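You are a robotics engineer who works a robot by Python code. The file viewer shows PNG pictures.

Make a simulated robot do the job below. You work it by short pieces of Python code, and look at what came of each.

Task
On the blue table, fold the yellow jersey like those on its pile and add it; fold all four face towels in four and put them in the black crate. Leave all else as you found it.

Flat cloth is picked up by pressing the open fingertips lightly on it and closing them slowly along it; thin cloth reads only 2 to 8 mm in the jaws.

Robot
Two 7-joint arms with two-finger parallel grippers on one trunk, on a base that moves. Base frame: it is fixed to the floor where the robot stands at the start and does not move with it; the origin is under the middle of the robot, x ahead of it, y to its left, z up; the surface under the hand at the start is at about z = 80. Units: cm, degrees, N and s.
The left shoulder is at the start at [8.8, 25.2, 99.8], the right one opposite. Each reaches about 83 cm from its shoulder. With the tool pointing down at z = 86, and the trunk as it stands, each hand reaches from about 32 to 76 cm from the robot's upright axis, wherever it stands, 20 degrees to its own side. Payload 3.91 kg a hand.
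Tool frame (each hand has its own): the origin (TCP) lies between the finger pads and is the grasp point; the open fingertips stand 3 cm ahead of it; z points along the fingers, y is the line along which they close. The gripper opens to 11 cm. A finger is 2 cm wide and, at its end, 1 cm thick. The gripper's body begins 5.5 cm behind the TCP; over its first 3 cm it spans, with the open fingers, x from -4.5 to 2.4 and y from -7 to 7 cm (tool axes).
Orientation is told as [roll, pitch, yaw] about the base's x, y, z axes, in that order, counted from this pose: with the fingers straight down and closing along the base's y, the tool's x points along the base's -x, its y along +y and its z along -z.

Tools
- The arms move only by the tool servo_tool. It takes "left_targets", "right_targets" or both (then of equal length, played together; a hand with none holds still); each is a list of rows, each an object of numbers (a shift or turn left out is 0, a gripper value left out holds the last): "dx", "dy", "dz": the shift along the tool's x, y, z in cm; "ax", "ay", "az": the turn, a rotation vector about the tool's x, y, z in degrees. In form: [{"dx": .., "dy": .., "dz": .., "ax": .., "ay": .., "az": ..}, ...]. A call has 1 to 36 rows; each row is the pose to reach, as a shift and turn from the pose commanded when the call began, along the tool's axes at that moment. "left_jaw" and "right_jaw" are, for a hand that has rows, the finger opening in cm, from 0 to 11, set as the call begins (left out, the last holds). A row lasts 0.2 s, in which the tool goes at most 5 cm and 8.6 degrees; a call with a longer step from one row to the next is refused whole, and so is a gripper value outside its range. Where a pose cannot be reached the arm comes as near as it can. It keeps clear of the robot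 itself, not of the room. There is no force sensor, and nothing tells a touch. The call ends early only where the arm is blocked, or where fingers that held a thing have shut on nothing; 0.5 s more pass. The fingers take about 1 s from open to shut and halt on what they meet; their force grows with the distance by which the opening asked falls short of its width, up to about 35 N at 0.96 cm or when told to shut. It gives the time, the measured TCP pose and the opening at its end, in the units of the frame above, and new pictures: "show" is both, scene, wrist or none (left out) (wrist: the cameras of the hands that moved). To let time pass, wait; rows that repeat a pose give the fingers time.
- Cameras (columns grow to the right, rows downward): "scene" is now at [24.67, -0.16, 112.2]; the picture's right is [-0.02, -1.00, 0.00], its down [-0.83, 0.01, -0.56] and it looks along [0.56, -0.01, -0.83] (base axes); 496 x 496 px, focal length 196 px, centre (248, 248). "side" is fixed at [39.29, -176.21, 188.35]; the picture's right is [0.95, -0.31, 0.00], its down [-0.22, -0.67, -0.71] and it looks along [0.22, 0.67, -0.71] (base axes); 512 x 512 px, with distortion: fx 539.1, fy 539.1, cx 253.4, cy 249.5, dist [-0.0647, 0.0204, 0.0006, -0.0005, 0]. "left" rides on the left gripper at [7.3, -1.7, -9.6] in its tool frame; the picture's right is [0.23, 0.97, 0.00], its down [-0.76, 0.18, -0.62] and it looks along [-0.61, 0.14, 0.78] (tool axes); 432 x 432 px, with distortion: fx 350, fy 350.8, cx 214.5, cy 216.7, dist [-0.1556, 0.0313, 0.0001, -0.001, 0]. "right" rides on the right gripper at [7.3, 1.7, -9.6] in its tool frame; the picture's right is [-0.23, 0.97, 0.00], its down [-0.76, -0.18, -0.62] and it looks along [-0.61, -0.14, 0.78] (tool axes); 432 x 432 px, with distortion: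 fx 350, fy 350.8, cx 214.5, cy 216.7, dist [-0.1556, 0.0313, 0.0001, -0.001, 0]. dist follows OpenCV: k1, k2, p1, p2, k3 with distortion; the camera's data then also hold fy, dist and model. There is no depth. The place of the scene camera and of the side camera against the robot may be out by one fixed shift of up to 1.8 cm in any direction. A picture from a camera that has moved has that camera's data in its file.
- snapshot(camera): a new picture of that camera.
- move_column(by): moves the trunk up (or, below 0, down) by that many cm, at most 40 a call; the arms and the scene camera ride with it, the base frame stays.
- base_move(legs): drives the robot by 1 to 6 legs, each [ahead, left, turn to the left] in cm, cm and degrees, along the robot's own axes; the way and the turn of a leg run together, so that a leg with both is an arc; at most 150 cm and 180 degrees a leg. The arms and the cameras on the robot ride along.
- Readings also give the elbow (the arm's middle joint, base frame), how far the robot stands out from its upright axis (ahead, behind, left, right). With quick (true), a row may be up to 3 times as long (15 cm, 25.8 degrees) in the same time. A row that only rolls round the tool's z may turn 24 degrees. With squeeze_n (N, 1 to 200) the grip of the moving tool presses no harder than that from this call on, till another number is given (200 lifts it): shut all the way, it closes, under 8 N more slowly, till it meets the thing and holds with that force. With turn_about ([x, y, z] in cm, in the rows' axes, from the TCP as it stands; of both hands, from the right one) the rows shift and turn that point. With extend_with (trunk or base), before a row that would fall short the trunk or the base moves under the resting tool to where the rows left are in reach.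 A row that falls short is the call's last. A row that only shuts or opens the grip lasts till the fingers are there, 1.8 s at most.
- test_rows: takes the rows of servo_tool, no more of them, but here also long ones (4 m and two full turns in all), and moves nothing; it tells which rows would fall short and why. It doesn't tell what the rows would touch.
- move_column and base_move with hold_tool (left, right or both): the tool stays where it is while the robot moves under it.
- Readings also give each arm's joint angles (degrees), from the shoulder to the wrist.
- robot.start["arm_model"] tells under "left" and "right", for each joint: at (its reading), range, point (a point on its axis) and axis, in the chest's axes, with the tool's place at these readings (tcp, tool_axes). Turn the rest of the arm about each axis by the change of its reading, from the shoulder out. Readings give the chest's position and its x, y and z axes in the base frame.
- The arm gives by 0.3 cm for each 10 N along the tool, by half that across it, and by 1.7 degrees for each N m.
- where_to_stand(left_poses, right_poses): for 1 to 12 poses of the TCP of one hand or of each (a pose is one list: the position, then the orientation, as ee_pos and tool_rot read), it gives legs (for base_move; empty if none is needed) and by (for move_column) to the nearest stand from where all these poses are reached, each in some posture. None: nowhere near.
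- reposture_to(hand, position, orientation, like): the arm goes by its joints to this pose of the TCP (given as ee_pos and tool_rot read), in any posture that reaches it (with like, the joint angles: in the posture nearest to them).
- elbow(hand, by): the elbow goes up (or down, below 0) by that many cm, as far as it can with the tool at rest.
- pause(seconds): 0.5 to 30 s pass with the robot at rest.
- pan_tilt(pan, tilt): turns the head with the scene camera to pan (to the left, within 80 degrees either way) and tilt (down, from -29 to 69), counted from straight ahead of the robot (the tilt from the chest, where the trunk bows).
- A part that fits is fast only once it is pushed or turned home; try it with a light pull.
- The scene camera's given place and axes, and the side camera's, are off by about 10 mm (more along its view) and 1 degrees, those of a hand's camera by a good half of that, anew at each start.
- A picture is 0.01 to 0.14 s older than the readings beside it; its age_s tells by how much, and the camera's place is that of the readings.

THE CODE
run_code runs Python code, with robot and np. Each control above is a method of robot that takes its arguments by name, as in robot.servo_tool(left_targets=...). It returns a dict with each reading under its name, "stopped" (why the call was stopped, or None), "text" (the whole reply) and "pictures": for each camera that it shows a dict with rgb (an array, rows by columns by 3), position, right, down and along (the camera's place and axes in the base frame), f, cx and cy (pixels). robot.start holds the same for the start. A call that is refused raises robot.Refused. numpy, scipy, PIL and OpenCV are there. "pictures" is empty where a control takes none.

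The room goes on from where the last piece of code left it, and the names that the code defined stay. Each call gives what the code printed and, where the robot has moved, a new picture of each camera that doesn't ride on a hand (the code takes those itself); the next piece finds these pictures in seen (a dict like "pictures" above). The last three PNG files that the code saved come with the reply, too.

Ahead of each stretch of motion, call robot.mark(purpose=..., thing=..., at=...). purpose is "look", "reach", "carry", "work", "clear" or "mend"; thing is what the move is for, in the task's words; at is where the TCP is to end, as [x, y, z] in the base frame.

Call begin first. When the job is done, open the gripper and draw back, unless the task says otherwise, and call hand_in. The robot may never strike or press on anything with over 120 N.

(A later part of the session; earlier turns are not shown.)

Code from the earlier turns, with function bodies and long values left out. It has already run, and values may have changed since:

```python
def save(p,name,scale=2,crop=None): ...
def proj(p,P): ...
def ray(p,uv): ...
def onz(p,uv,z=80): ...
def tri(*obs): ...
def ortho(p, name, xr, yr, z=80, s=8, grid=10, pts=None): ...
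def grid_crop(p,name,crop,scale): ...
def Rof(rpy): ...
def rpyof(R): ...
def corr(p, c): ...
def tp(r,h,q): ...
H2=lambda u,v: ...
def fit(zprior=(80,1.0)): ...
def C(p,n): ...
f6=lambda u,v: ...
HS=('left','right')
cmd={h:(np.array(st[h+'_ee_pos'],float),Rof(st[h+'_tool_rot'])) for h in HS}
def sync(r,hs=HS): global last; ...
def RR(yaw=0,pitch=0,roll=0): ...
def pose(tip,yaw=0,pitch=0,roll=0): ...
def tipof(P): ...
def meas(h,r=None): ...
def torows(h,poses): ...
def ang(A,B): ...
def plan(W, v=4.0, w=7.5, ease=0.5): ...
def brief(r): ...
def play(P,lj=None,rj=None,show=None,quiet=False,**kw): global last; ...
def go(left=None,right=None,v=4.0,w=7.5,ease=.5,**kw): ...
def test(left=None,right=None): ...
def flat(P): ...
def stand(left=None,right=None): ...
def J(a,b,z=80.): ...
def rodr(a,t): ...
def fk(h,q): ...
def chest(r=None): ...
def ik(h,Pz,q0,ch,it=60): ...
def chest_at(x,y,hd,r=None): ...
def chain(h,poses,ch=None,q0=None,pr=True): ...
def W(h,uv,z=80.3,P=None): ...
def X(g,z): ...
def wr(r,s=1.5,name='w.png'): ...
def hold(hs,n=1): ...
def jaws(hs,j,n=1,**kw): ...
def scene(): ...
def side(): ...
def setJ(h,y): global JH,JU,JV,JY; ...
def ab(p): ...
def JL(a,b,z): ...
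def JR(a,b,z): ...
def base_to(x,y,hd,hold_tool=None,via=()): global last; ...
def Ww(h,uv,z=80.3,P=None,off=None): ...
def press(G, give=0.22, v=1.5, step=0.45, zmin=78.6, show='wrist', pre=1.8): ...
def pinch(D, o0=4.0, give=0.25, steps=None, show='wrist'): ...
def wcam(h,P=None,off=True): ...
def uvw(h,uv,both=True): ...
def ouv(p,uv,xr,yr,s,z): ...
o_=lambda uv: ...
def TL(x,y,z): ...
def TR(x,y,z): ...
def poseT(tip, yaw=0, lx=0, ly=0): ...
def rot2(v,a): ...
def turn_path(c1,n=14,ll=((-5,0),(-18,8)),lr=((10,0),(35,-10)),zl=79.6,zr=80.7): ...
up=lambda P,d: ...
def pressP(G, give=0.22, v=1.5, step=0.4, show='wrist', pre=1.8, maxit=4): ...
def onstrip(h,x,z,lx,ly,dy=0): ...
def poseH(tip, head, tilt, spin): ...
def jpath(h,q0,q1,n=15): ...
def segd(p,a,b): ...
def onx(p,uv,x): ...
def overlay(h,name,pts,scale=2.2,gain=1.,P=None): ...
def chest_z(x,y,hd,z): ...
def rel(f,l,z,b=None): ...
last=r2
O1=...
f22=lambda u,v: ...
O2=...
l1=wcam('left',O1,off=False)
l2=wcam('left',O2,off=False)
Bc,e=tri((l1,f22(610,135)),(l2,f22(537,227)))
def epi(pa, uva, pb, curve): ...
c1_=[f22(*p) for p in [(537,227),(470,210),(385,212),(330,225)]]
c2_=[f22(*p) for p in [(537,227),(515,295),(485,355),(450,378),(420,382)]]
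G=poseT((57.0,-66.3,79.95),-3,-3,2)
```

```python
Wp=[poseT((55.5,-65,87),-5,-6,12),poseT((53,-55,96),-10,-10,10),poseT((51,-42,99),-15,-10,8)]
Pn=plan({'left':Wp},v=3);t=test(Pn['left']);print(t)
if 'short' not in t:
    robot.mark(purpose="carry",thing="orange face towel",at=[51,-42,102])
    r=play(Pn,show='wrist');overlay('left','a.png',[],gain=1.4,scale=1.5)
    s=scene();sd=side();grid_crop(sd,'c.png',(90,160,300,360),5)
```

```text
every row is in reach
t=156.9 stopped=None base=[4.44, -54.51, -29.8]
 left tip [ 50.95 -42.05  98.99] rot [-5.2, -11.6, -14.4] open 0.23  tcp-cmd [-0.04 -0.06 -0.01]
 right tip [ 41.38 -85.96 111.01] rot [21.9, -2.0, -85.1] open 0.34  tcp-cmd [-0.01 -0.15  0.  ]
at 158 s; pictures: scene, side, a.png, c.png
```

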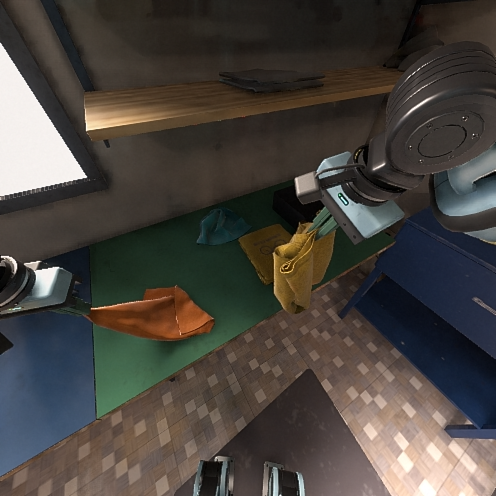

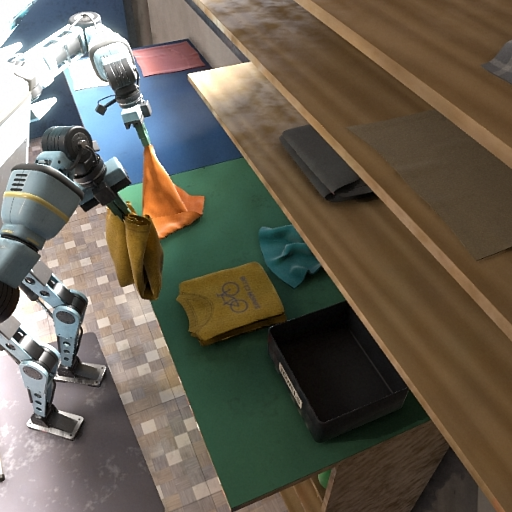

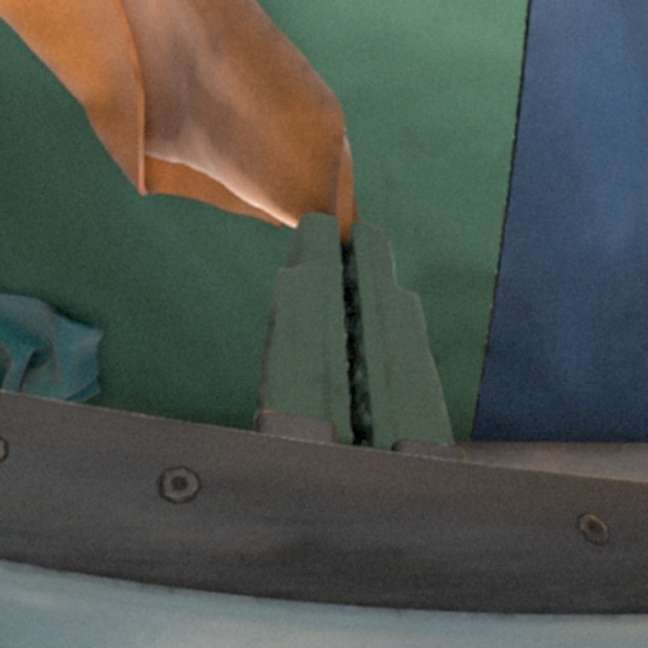

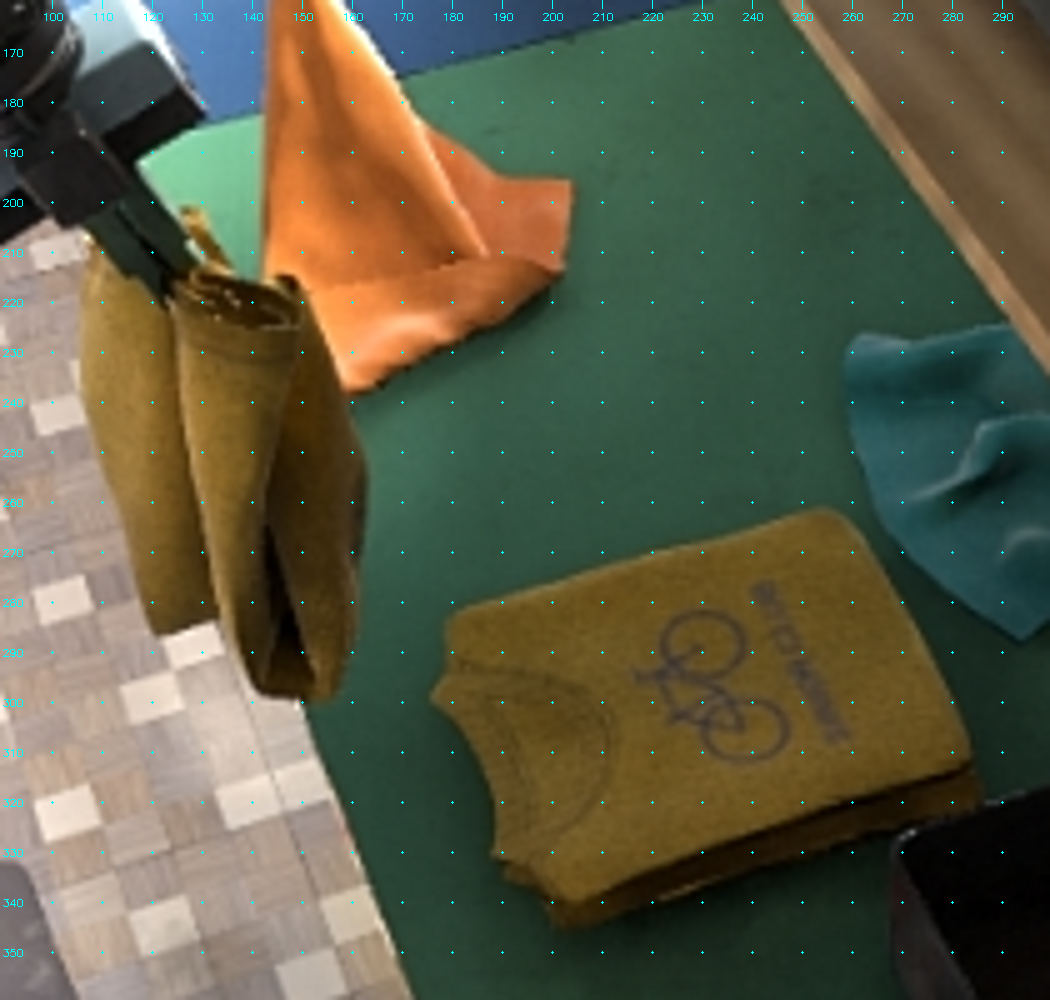

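```python
Wp=[poseH((52,-91,110.5),10,33,-90),poseH((63.5,-93.2,107.5),6,46,-90)]
fin=[poseH((61,-93.5,100),5,50,-90),poseH((52,-94.4,87),5,64,-90),poseH((47,-94.8,89),5,64,-90)]
Pn=plan({'right':Wp},v=2.5,w=6,ease=.9);t=test(None,Pn['right']+fin);print(t)
if 'short' not in t:
    robot.mark(purpose="carry",thing="yellow jersey",at=[49,-94.5,88])
    r=play(Pn,show='wrist');overlay('right','a.png',[],gain=1.4,scale=1.5)
    s=scene();sd=side();grid_crop(sd,'c.png',(130,180,310,360),5);grid_crop(s,'b.png',(200,140,350,300),6)
    print(proj(sd,tp(last,'right',(0,0,3))),proj(s,tp(last,'right',(0,0,3))))
```

```text
every row is in reach
t=160.6 stopped=None base=[4.44, -54.5, -29.8]
 left tip [ 50.96 -42.06  98.99] rot [-5.2, -11.6, -14.3] open 0.23  tcp-cmd [-0.03 -0.07 -0.01]
 right tip [ 63.48 -93.29 107.52] rot [45.9, 0.0, -83.9] open 0.34  tcp-cmd [-0.01 -0.09  0.03]
[243.32373401 228.51419942] [280.23718128 181.2498179 ]
at 161 s; pictures: scene, side, a.png, c.png, b.png
```

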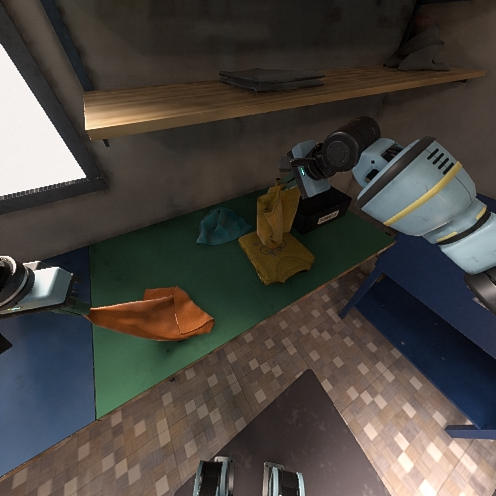

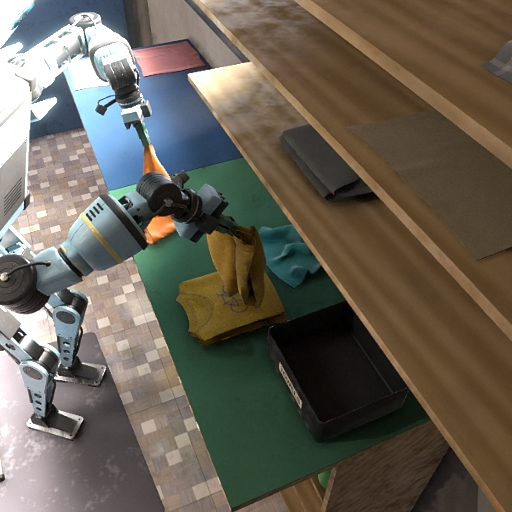

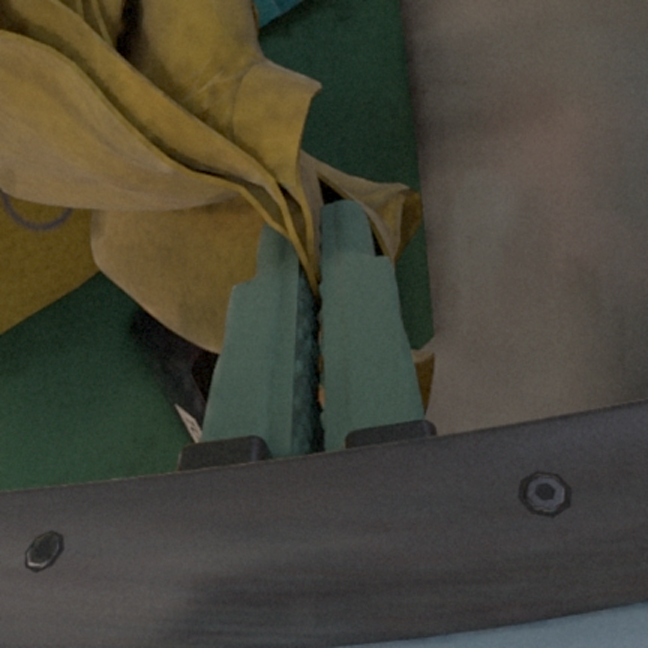

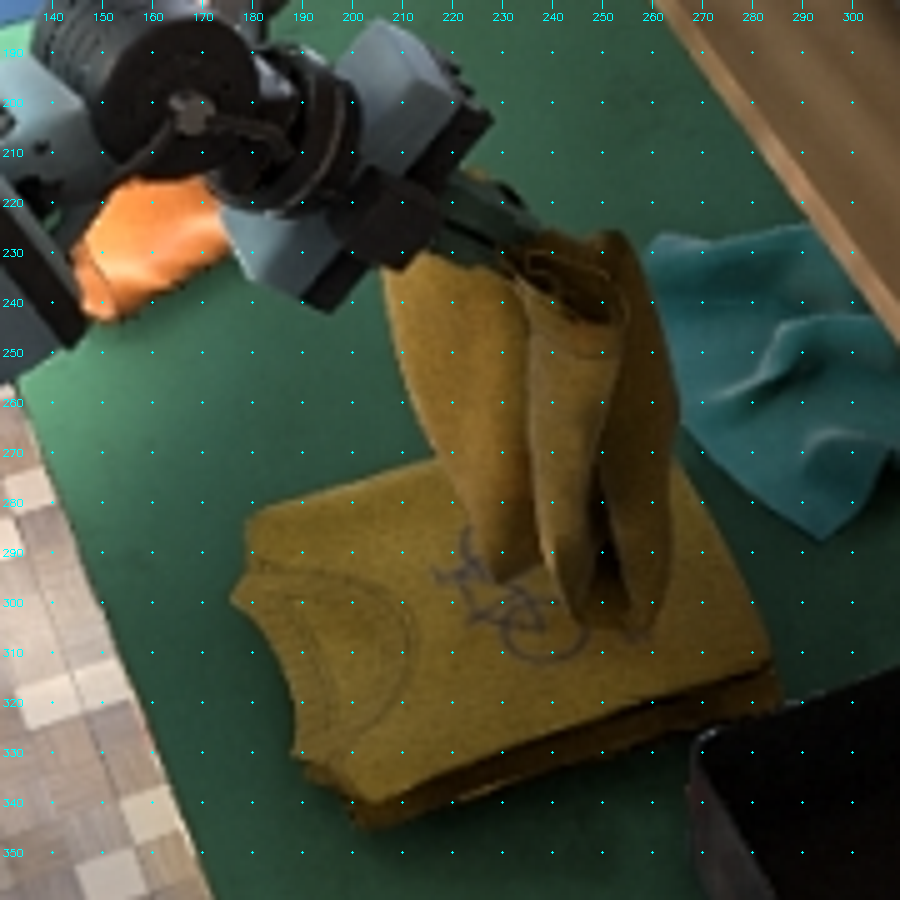

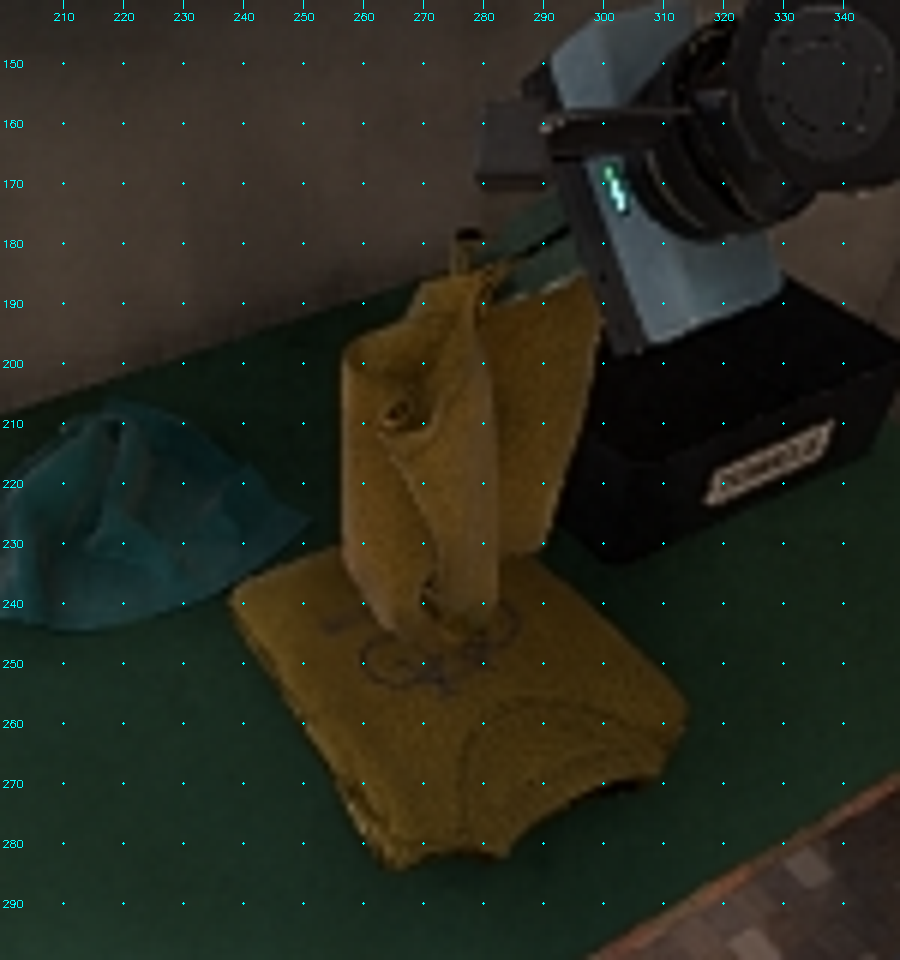

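```python
print('bottom L',tri((s,(272,246)),(sd,(229,296))))
print('bottom R',tri((s,(289,231)),(sd,(252,305))))
print('top L hem',tri((s,(265,211)),(sd,(206,232))))
print('top R',tri((s,(298,187)),(sd,(253,243))))
print('top L collar',tri((s,(257,199)),(sd,(225,214))))
print('tip',tri((s,(281,185)),(sd,(236,231))))
r1=robot.snapshot(camera='left');overlay('right','a.png',[],gain=1.8,scale=2.2)
im=np.clip(255*(s['rgb']/255.)**(1/1.8),0,255).astype(np.uint8);save(im,'b.png',9,crop=(235,165,325,275))
im=np.clip(255*(sd['rgb']/255.)**(1/1.5),0,255).astype(np.uint8);save(im,'c.png',9,crop=(190,200,290,315))
```

```text
bottom L (array([ 60.27794951, -91.46120004,  84.24817871]), [0.5625320244672679, 0.5625320244672672])
bottom R (array([ 63.10137418, -99.0735334 ,  87.21197789]), [0.5494444295636088, 0.5494444295636336])
top L hem (array([ 57.18643467, -86.02420697, 102.95463836]), [0.9903709914591541, 0.9903709914591532])
top R (array([ 63.14060663, -98.22522832, 106.00960185]), [1.5498563865360158, 1.5498563865360337])
top L collar (array([ 61.55417411, -85.00625408, 105.30441613]), [0.05286506197027818, 0.052865061970269994])
tip (array([ 62.03251945, -92.85596916, 107.04619617]), [0.2002129405611567, 0.20021294056116734])
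at 161 s; pictures: a.png, b.png, c.png
```

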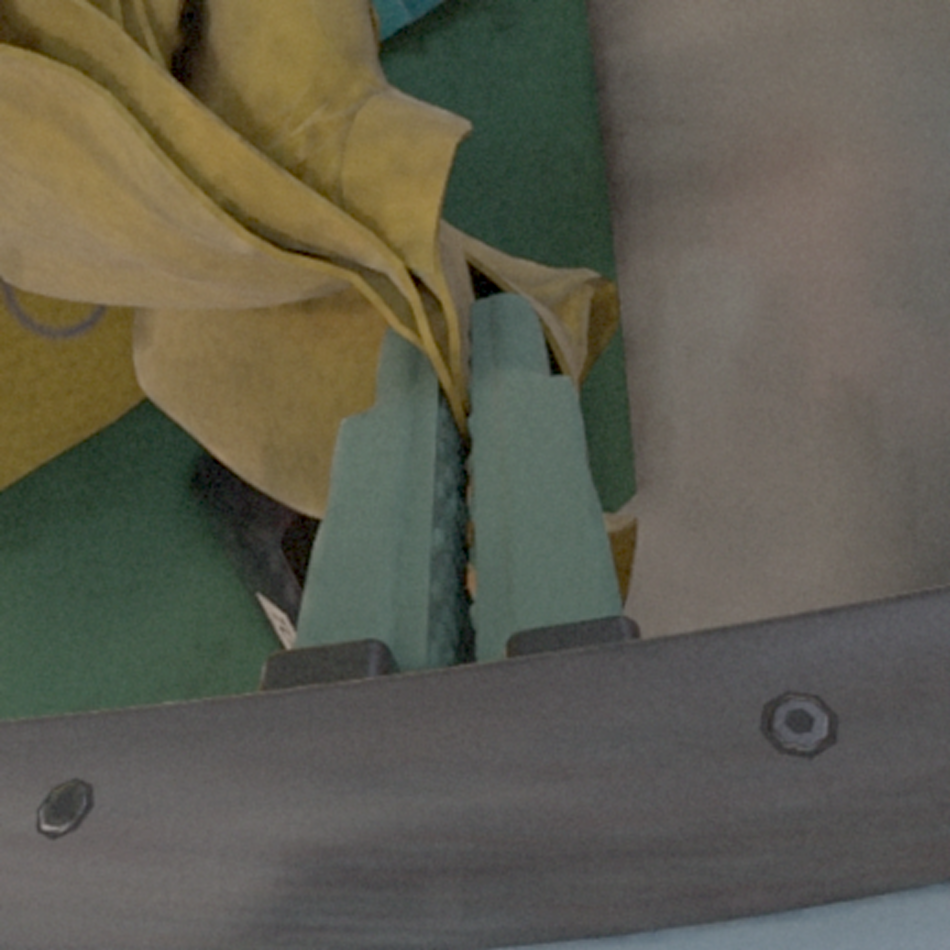

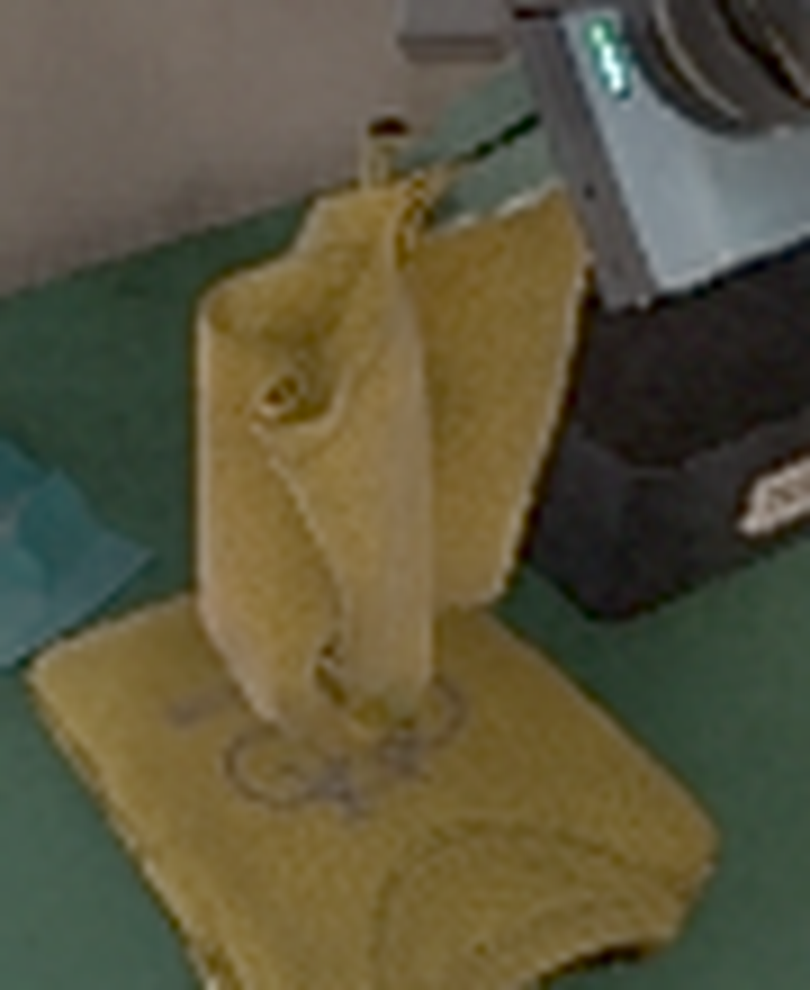

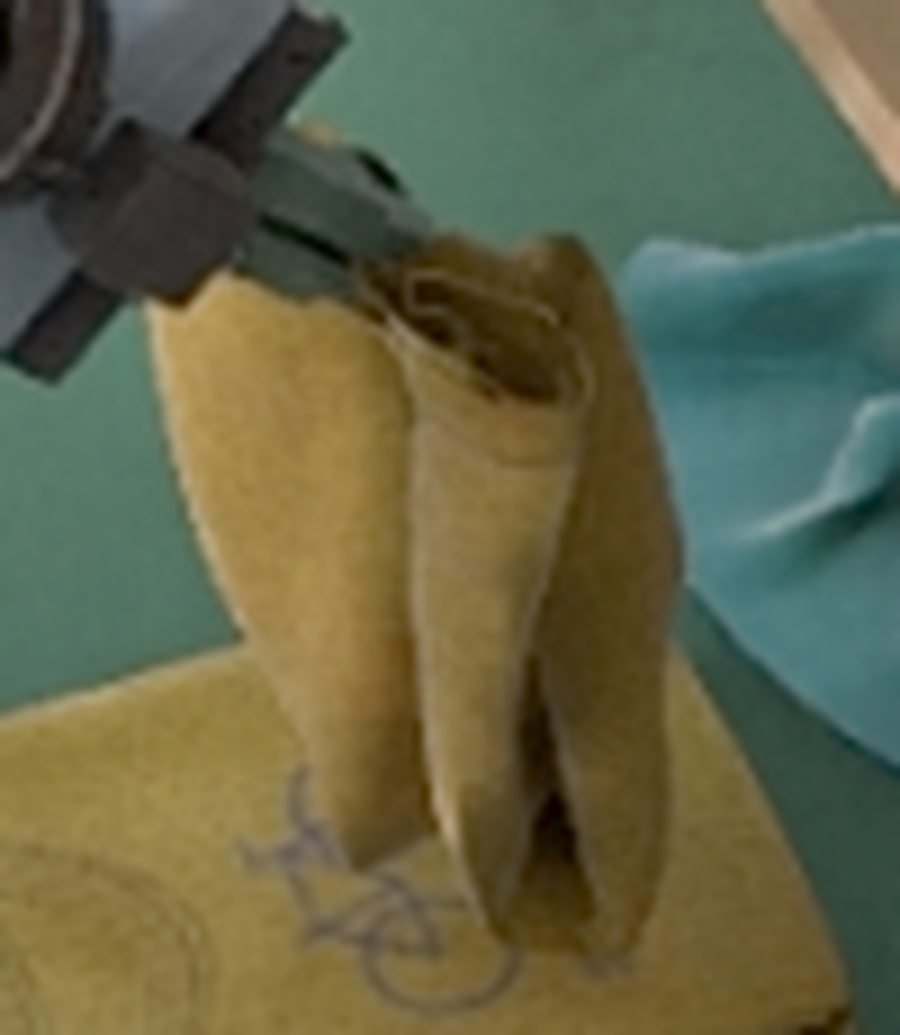

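```python
Wp=[poseH((68,-93,106.8),3,52,-95),poseH((71,-92.8,105.3),0,55,-98)]
W2=[poseH((70.3,-92.8,103),0,55,-98),poseH((65,-93.4,100),2,56,-94),poseH((57.5,-94.2,94.5),4,60,-91),poseH((53.5,-94.6,90),5,66,-90)]
t=test(None,Wp+W2);print(t)
if 'short' not in t:
    r=go(right=Wp,v=1.5,w=5,ease=.9,quiet=True);sd=side();A_=np.clip(255*(sd['rgb']/255.)**(1/1.5),0,255).astype(np.uint8)
    r=go(right=W2,v=1.8,w=5,ease=.6,show='wrist');overlay('right','a.png',[],gain=1.6,scale=1.5)
    s=scene();sd=side();B_=np.clip(255*(sd['rgb']/255.)**(1/1.5),0,255).astype(np.uint8)
    save(np.hstack([A_[200:360,150:310],B_[200:360,150:310]]),'c.png',4.5)
    save(np.clip(255*(s['rgb']/255.)**(1/1.8),0,255).astype(np.uint8),'b.png',7,crop=(215,190,345,300))
```

```text
every row is in reach
t=166.7 stopped=None base=[4.44, -54.51, -29.8]
 left tip [ 50.98 -42.04  98.98] rot [-5.2, -11.6, -14.3] open 0.23  tcp-cmd [-0.01 -0.05 -0.02]
 right tip [ 53.48 -94.74  89.99] rot [66.0, 0.1, -85.1] open 0.34  tcp-cmd [-0.02 -0.14 -0.01]
at 167 s; pictures: scene, side, a.png, c.png, b.png
```

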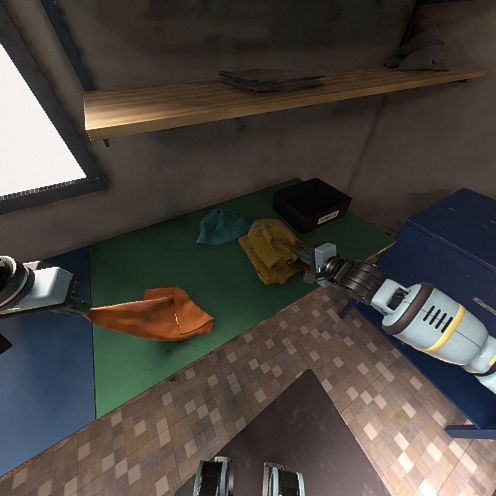

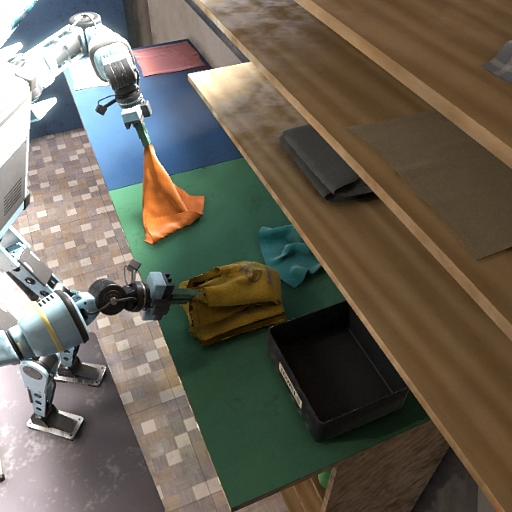

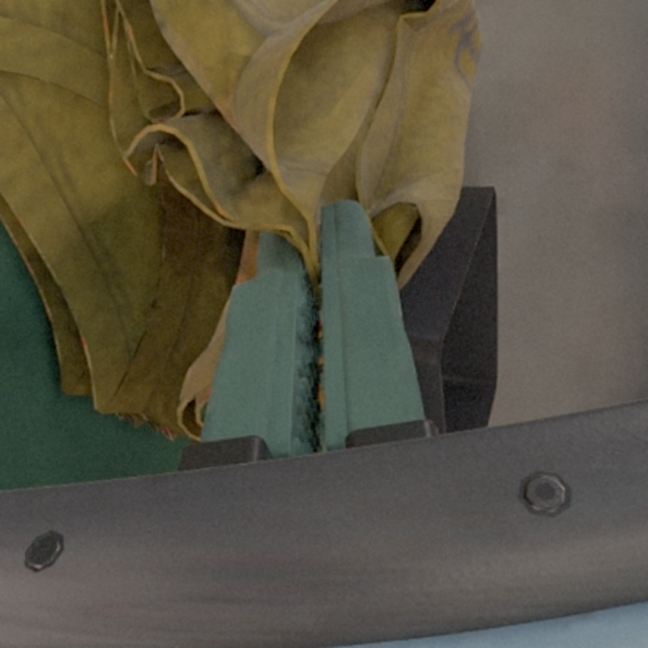

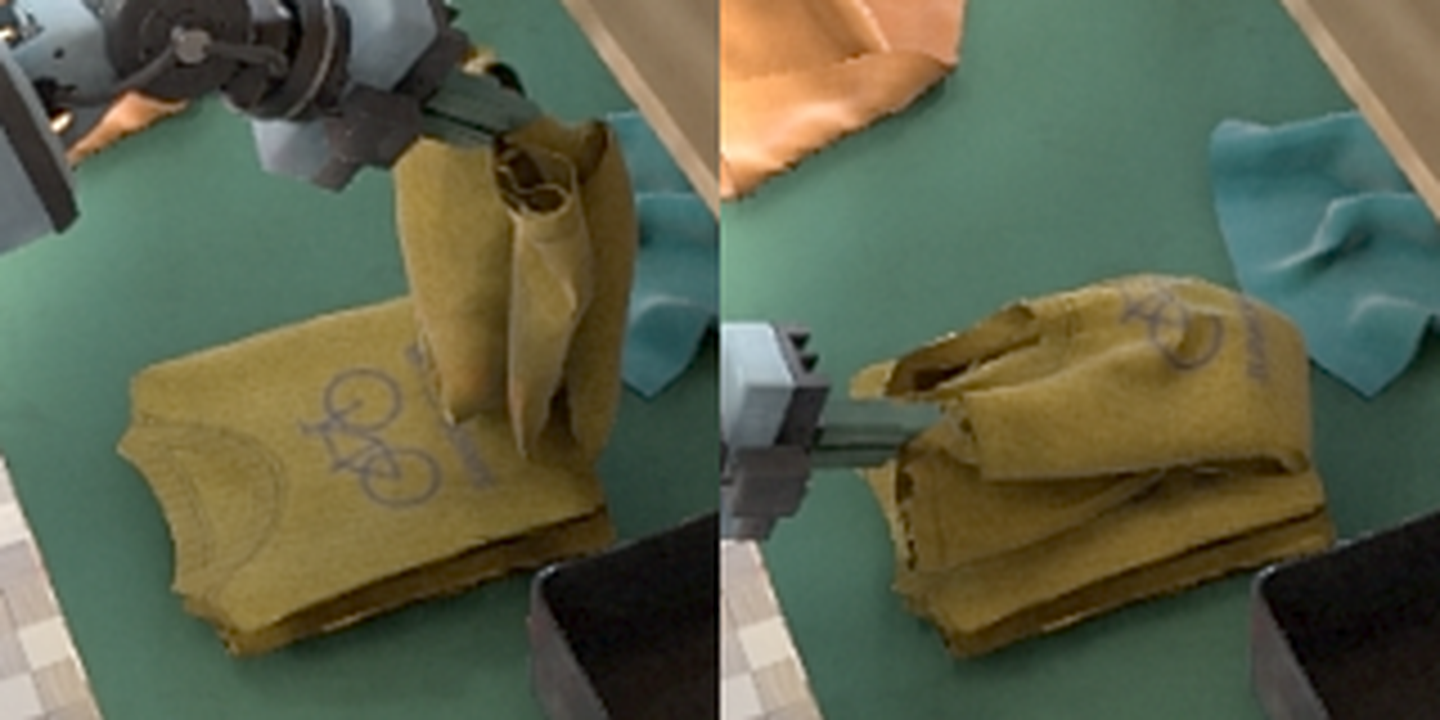

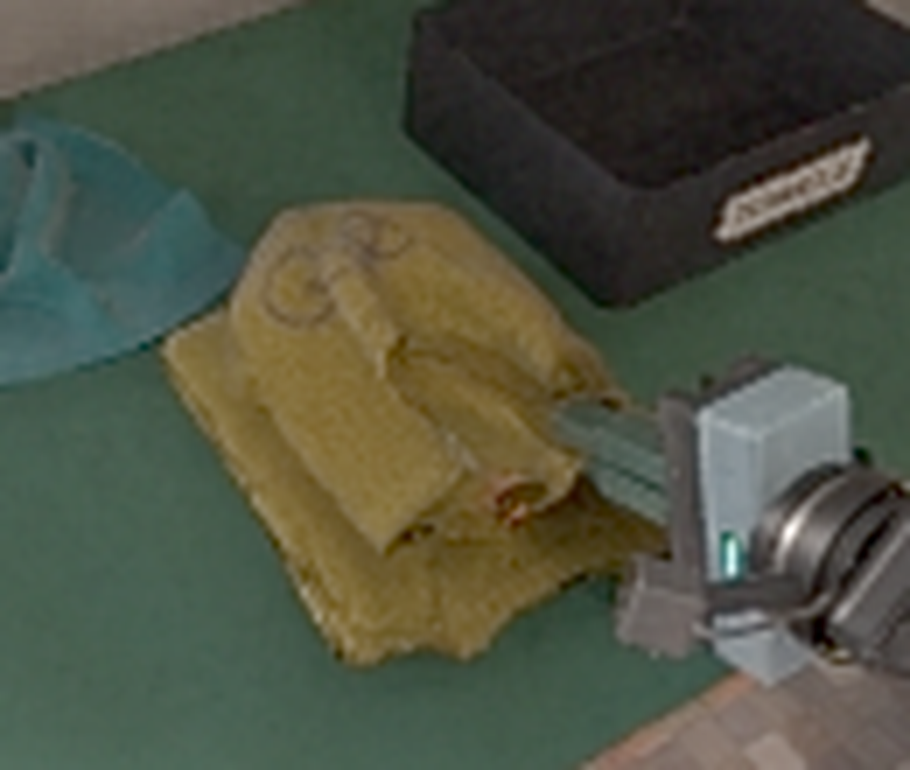

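```python
def gam(p,g=1.6): return np.clip(255*(np.asarray(p['rgb'] if isinstance(p,dict) else p)/255.)**(1/g),0,255).astype(np.uint8)
W2=[poseH((51.5,-94.7,87.5),5,68,-90),poseH((50.3,-94.8,85.9),5,70,-90)]
t=test(None,W2);print(t)
if 'short' not in t:
    r=go(right=W2,v=1.2,w=5,ease=.6,show='wrist');overlay('right','a.png',[],gain=1.6,scale=1.5)
    s=scene();sd=side();save(gam(sd,1.5),'c.png',7,crop=(160,230,300,360));save(gam(s,1.8),'b.png',8,crop=(225,200,345,300))
```

```text
every row is in reach
t=168.3 stopped=None base=[4.44, -54.51, -29.8]
 left tip [ 50.99 -42.04  98.97] rot [-5.2, -11.6, -14.3] open 0.23  tcp-cmd [-0.   -0.05 -0.03]
 right tip [ 50.25 -94.92  85.91] rot [69.9, -0.1, -85.2] open 0.34  tcp-cmd [-0.05 -0.1   0.01]
at 168 s; pictures: scene, side, a.png, c.png, b.png
```

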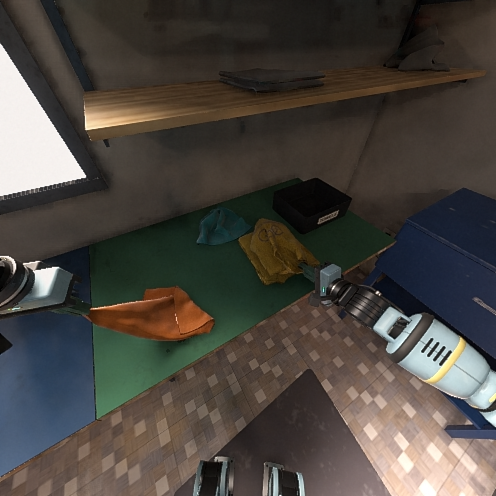

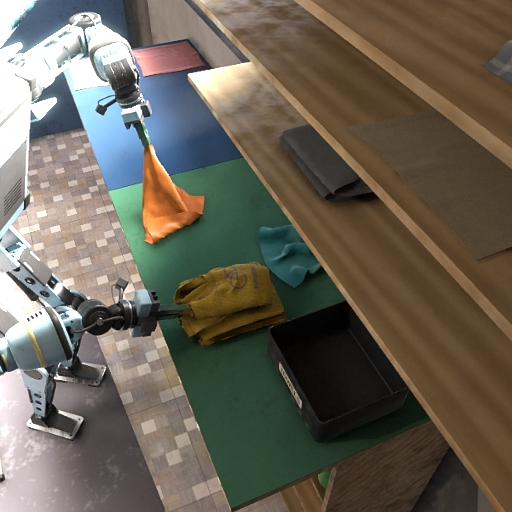

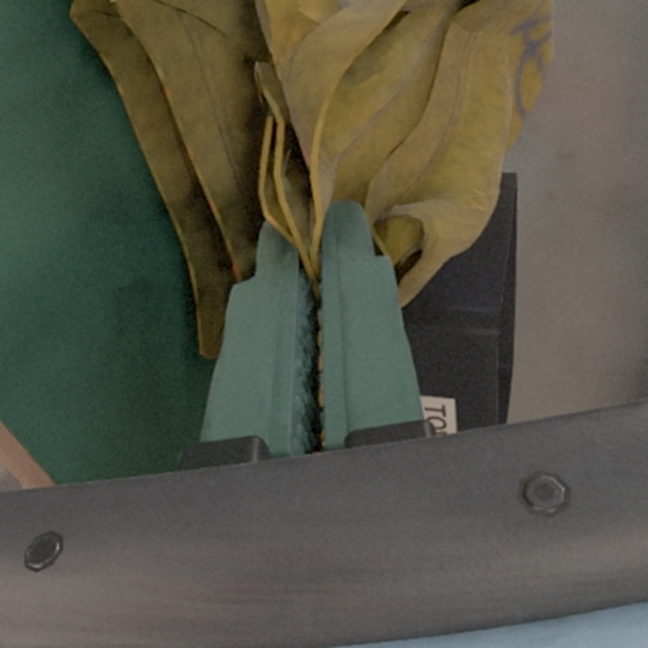

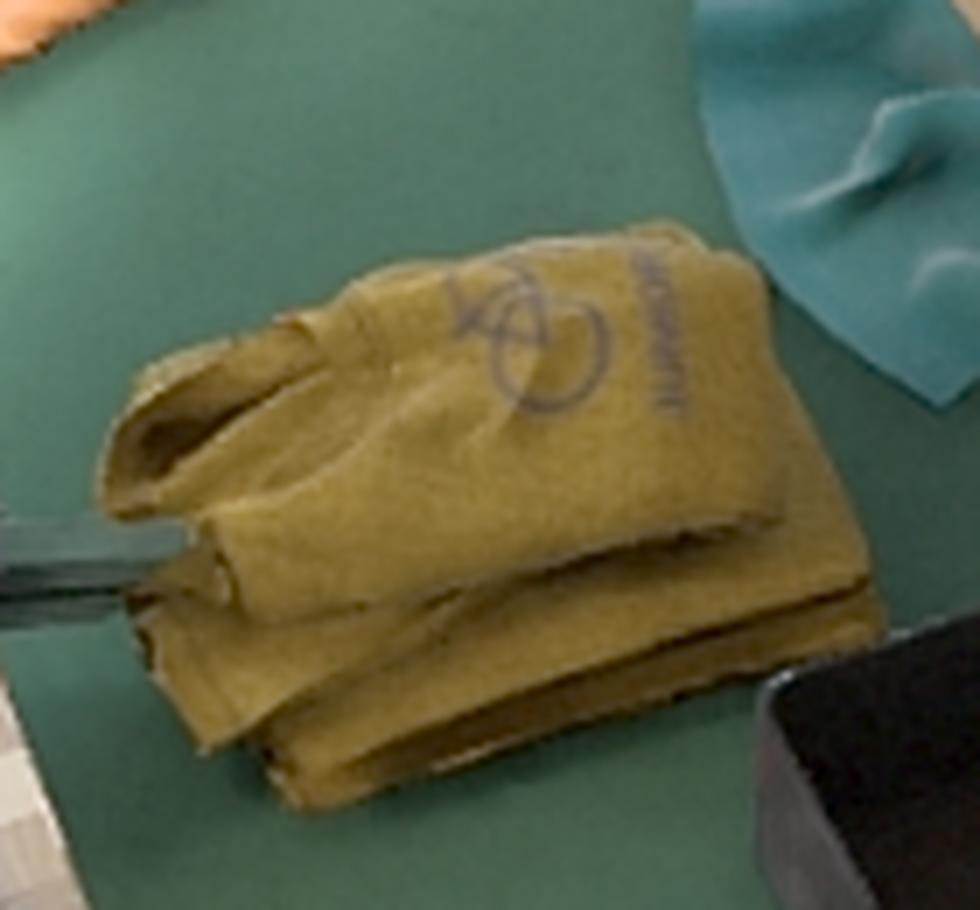

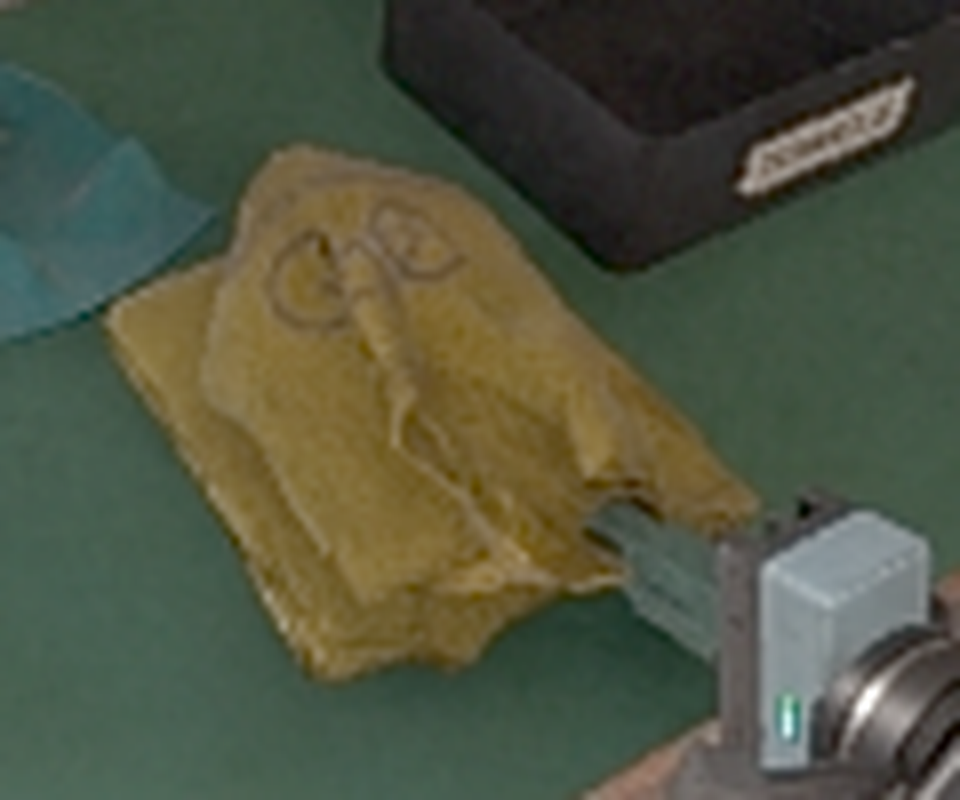

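```python
robot.mark(purpose="mend",thing="orange face towel",at=[52,-31,85])
Wp=[poseT((51.5,-35,91),-12,-8,22),poseT((52,-30.5,82),-10,-5,35)]
t=test(Wp);print(t)
if 'short' not in t:
    r=go(left=Wp,v=2.5,quiet=True);r=jaws(['left'],3.5,quiet=True)
    r=go(left=[poseT((51,-29,87),-10,-8,30),poseT((47,-45,96),-35,-14,20)],v=3.5)
    robot.mark(purpose="mend",thing="yellow jersey",at=[50,-72,95])
    r=robot.move_column(by=-16,hold_tool='both');sync(r);print(brief(r),r['left_elbow'],r['chest position'],r['right_joint angles'])
```

```text
every row is in reach
t=173.4 stopped=None base=[4.44, -54.5, -29.8]
 left tip [ 48.64 -35.71  94.01] rot [-16.6, -20.0, -23.3] open 3.52  tcp-cmd [ 1.79  9.45 -2.02]
 right tip [ 50.23 -94.88  85.93] rot [69.9, -0.1, -85.2] open 0.34  tcp-cmd [-0.07 -0.06  0.03]
t=173.8 stopped=None base=[4.44, -54.51, -29.8]
 left tip [ 48.68 -35.69  94.03] rot [-16.7, -20.0, -23.3] open 3.52  tcp-cmd [0. 0. 0.]
 right tip [ 50.24 -94.9   85.89] rot [69.9, -0.1, -85.2] open 0.34  tcp-cmd [0. 0. 0.] [27.08, -2.1, 119.3] [6.75, -55.88, 120.52] [49.8, 39.0, -54.1, 98.2, 15.6, -20.3, 123.0]
at 174 s; pictures: scene, side
```

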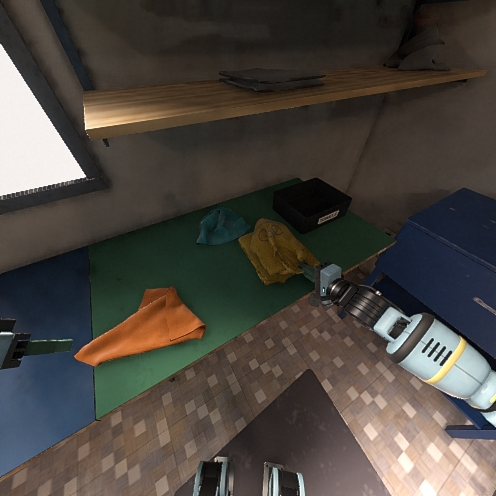

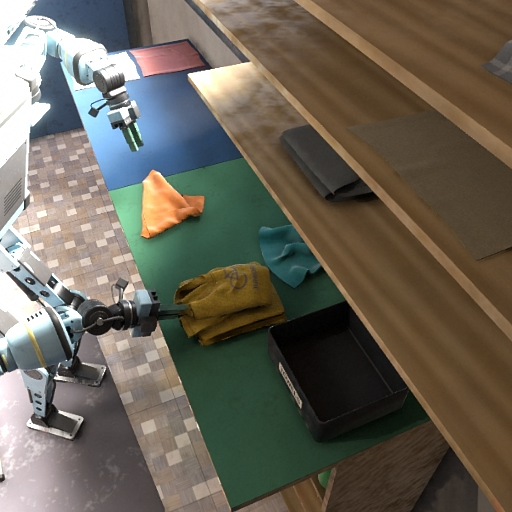

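```python
print(r['text']);print([k for k in r])
```

```text
time_s: 173.8
left_ee_pos: [48.12, -34.51, 96.73]
left_tool_rot: [-16.7, -20.0, -23.3]
left_opening: 3.52
left_joint angles: [109.0, 114.0, -104.3, 143.8, 80.2, -55.2, 33.5]
left_elbow: [27.08, -2.1, 119.3]
left hand out of reach, approached as far as the arm can: row 1
right_ee_pos: [47.43, -95.13, 86.92]
right_tool_rot: [69.9, -0.1, -85.2]
right_opening: 0.34
right_joint angles: [49.8, 39.0, -54.1, 98.2, 15.6, -20.3, 123.0]
right_elbow: [-0.41, -102.8, 97.0]
trunk travel left (down, up): [-45.5, 6.0]
robot x, y, heading: [4.44, -54.51, -29.8]
stands out: [60.0, 28.0, 64.0, 52.0]
chest position: [6.75, -55.88, 120.52]
chest axes: [[0.8168, -0.4679, -0.3376], [0.497, 0.8677, -0.0001], [0.293, -0.1677, 0.9413]]
head pan, tilt: [5.0, 47.9]
['stopped', 'text', 'time_s', 'left_ee_pos', 'left_tool_rot', 'left_opening', 'left_joint angles', 'left_elbow', 'left hand out of reach, approached as far as the arm can', 'right_ee_pos', 'right_tool_rot', 'right_opening', 'right_joint angles', 'right_elbow', 'trunk travel left (down, up)', 'robot x, y, heading', 'stands out', 'chest position', 'chest axes', 'head pan, tilt', 'pictures']
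at 174 s; pictures: none, as the robot has not moved
```

```python
def short(r): return [k for k in r if 'out of reach' in k or 'short' in k or 'blocked' in k]
def play(P,lj=None,rj=None,show=None,quiet=False,**kw):
    global last
    n=len(next(iter(P.values())))
    for i in range(0,n,36):
        a=dict(kw)
        for h in P: a[h+'_targets']=torows(h,P[h][i:i+36])
        if lj is not None and 'left' in P: a['left_jaw']=lj
        if rj is not None and 'right' in P: a['right_jaw']=rj
        if show and i+36>=n: a['show']=show
        r=robot.servo_tool(**a); last=r
        for h in P: cmd[h]=P[h][min(i+36,n)-1]
        if r['stopped'] or short(r):
            print('STOPPED/SHORT',r['stopped'],[(k,r[k]) for k in short(r)],brief(r)); sync(r,list(P)); raise RuntimeError('move ended early')
    if not quiet: print(brief(r))
    return r
def tgo(left=None,right=None,v=4.0,w=7.5,ease=.5,**kw):
    W={h:([x] if isinstance(x,tuple) else x) for h,x in (('left',left),('right',right)) if x is not None}
    Pn=plan(W,v,w,ease);t=test(*[Pn[h][:36] if h in Pn else None for h in HS])
    if 'short' in t: print(t);raise RuntimeError('not in reach')
    return play(Pn,**kw)
r=tgo(left=[poseT((51,-48,95),-35,-18,22),poseT((54,-74,93),-65,-14,35)],v=3.5)
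r=robot.move_column(by=-16,hold_tool='both');sync(r);print(brief(r),r['left_elbow'],r['chest position'],r['right_joint angles'],short(r))
P_=robot.snapshot(camera='left')['pictures'];overlay('left','a.png',[],gain=1.7,P=P_)
s=scene();save(gam(s,1.7),'b.png',2)
```

```text
left hand would fall short: row 1, 2, 3, 4, 5, 6 (row 1: joint 4 at its end (1 is at the shoulder); short by 1.1 cm and 1.0 degrees; another posture of the arm reaches the last pose; with extend_with the robot looks for a place from which the rows are in reach)
Traceback (most recent call last):
  File "code84", line 23, in <module>
    r=tgo(left=[poseT((51,-48,95),-35,-18,22),poseT((54,-74,93),-65,-14,35)],v=3.5)
  File "code84", line 21, in tgo
    if 'short' in t: print(t);raise RuntimeError('not in reach')
                              ^^^^^^^^^^^^^^^^^^^^^^^^^^^^^^^^^^
RuntimeError: not in reach
at 174 s; pictures: scene, side
```

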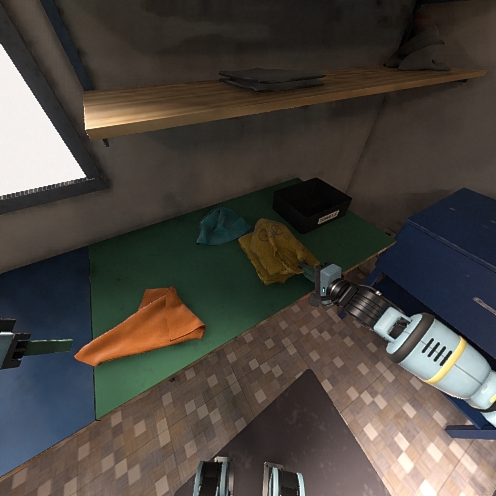

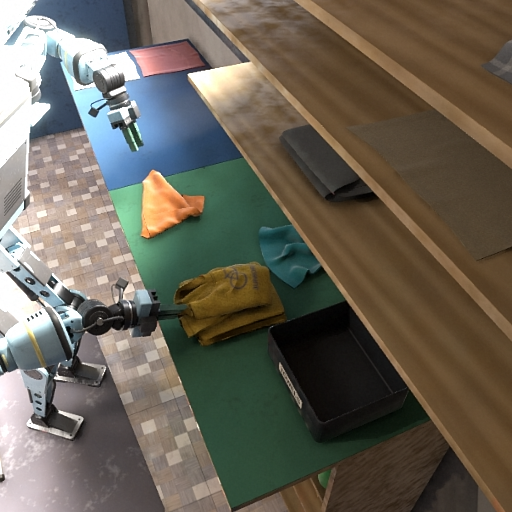

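```python
r=tgo(left=[poseT((53,-45,93),-32,-6,10),poseT((55,-76,91),-65,-12,26)],v=3.5)
r=robot.move_column(by=-16,hold_tool='both');sync(r);print(brief(r),r['left_elbow'],r['chest position'],r['right_joint angles'],short(r))
P_=robot.snapshot(camera='left')['pictures'];overlay('left','a.png',[],gain=1.7,P=P_)
s=scene();save(gam(s,1.7),'b.png',2)
```

```text
t=176.9 stopped=None base=[4.44, -54.51, -29.8]
 left tip [ 55.01 -76.06  91.01] rot [0.0, -28.5, -65.1] open 3.52  tcp-cmd [ 0.01 -0.07  0.02]
 right tip [ 50.27 -94.88  85.87] rot [69.9, -0.1, -85.2] open 0.34  tcp-cmd [ 0.03  0.02 -0.02]
t=179.9 stopped=None base=[4.44, -54.5, -29.8]
 left tip [ 55.01 -76.05  91.09] rot [0.0, -28.8, -65.2] open 3.52  tcp-cmd [0. 0. 0.]
 right tip [ 50.26 -94.86  85.93] rot [70.0, -0.1, -85.1] open 0.34  tcp-cmd [0. 0. 0.] [57.31, -36.4, 107.39] [10.13, -57.85, 104.6] [73.9, 47.7, -49.0, 122.7, 28.2, -43.3, 125.7] []
at 180 s; pictures: scene, side, a.png, b.png
```

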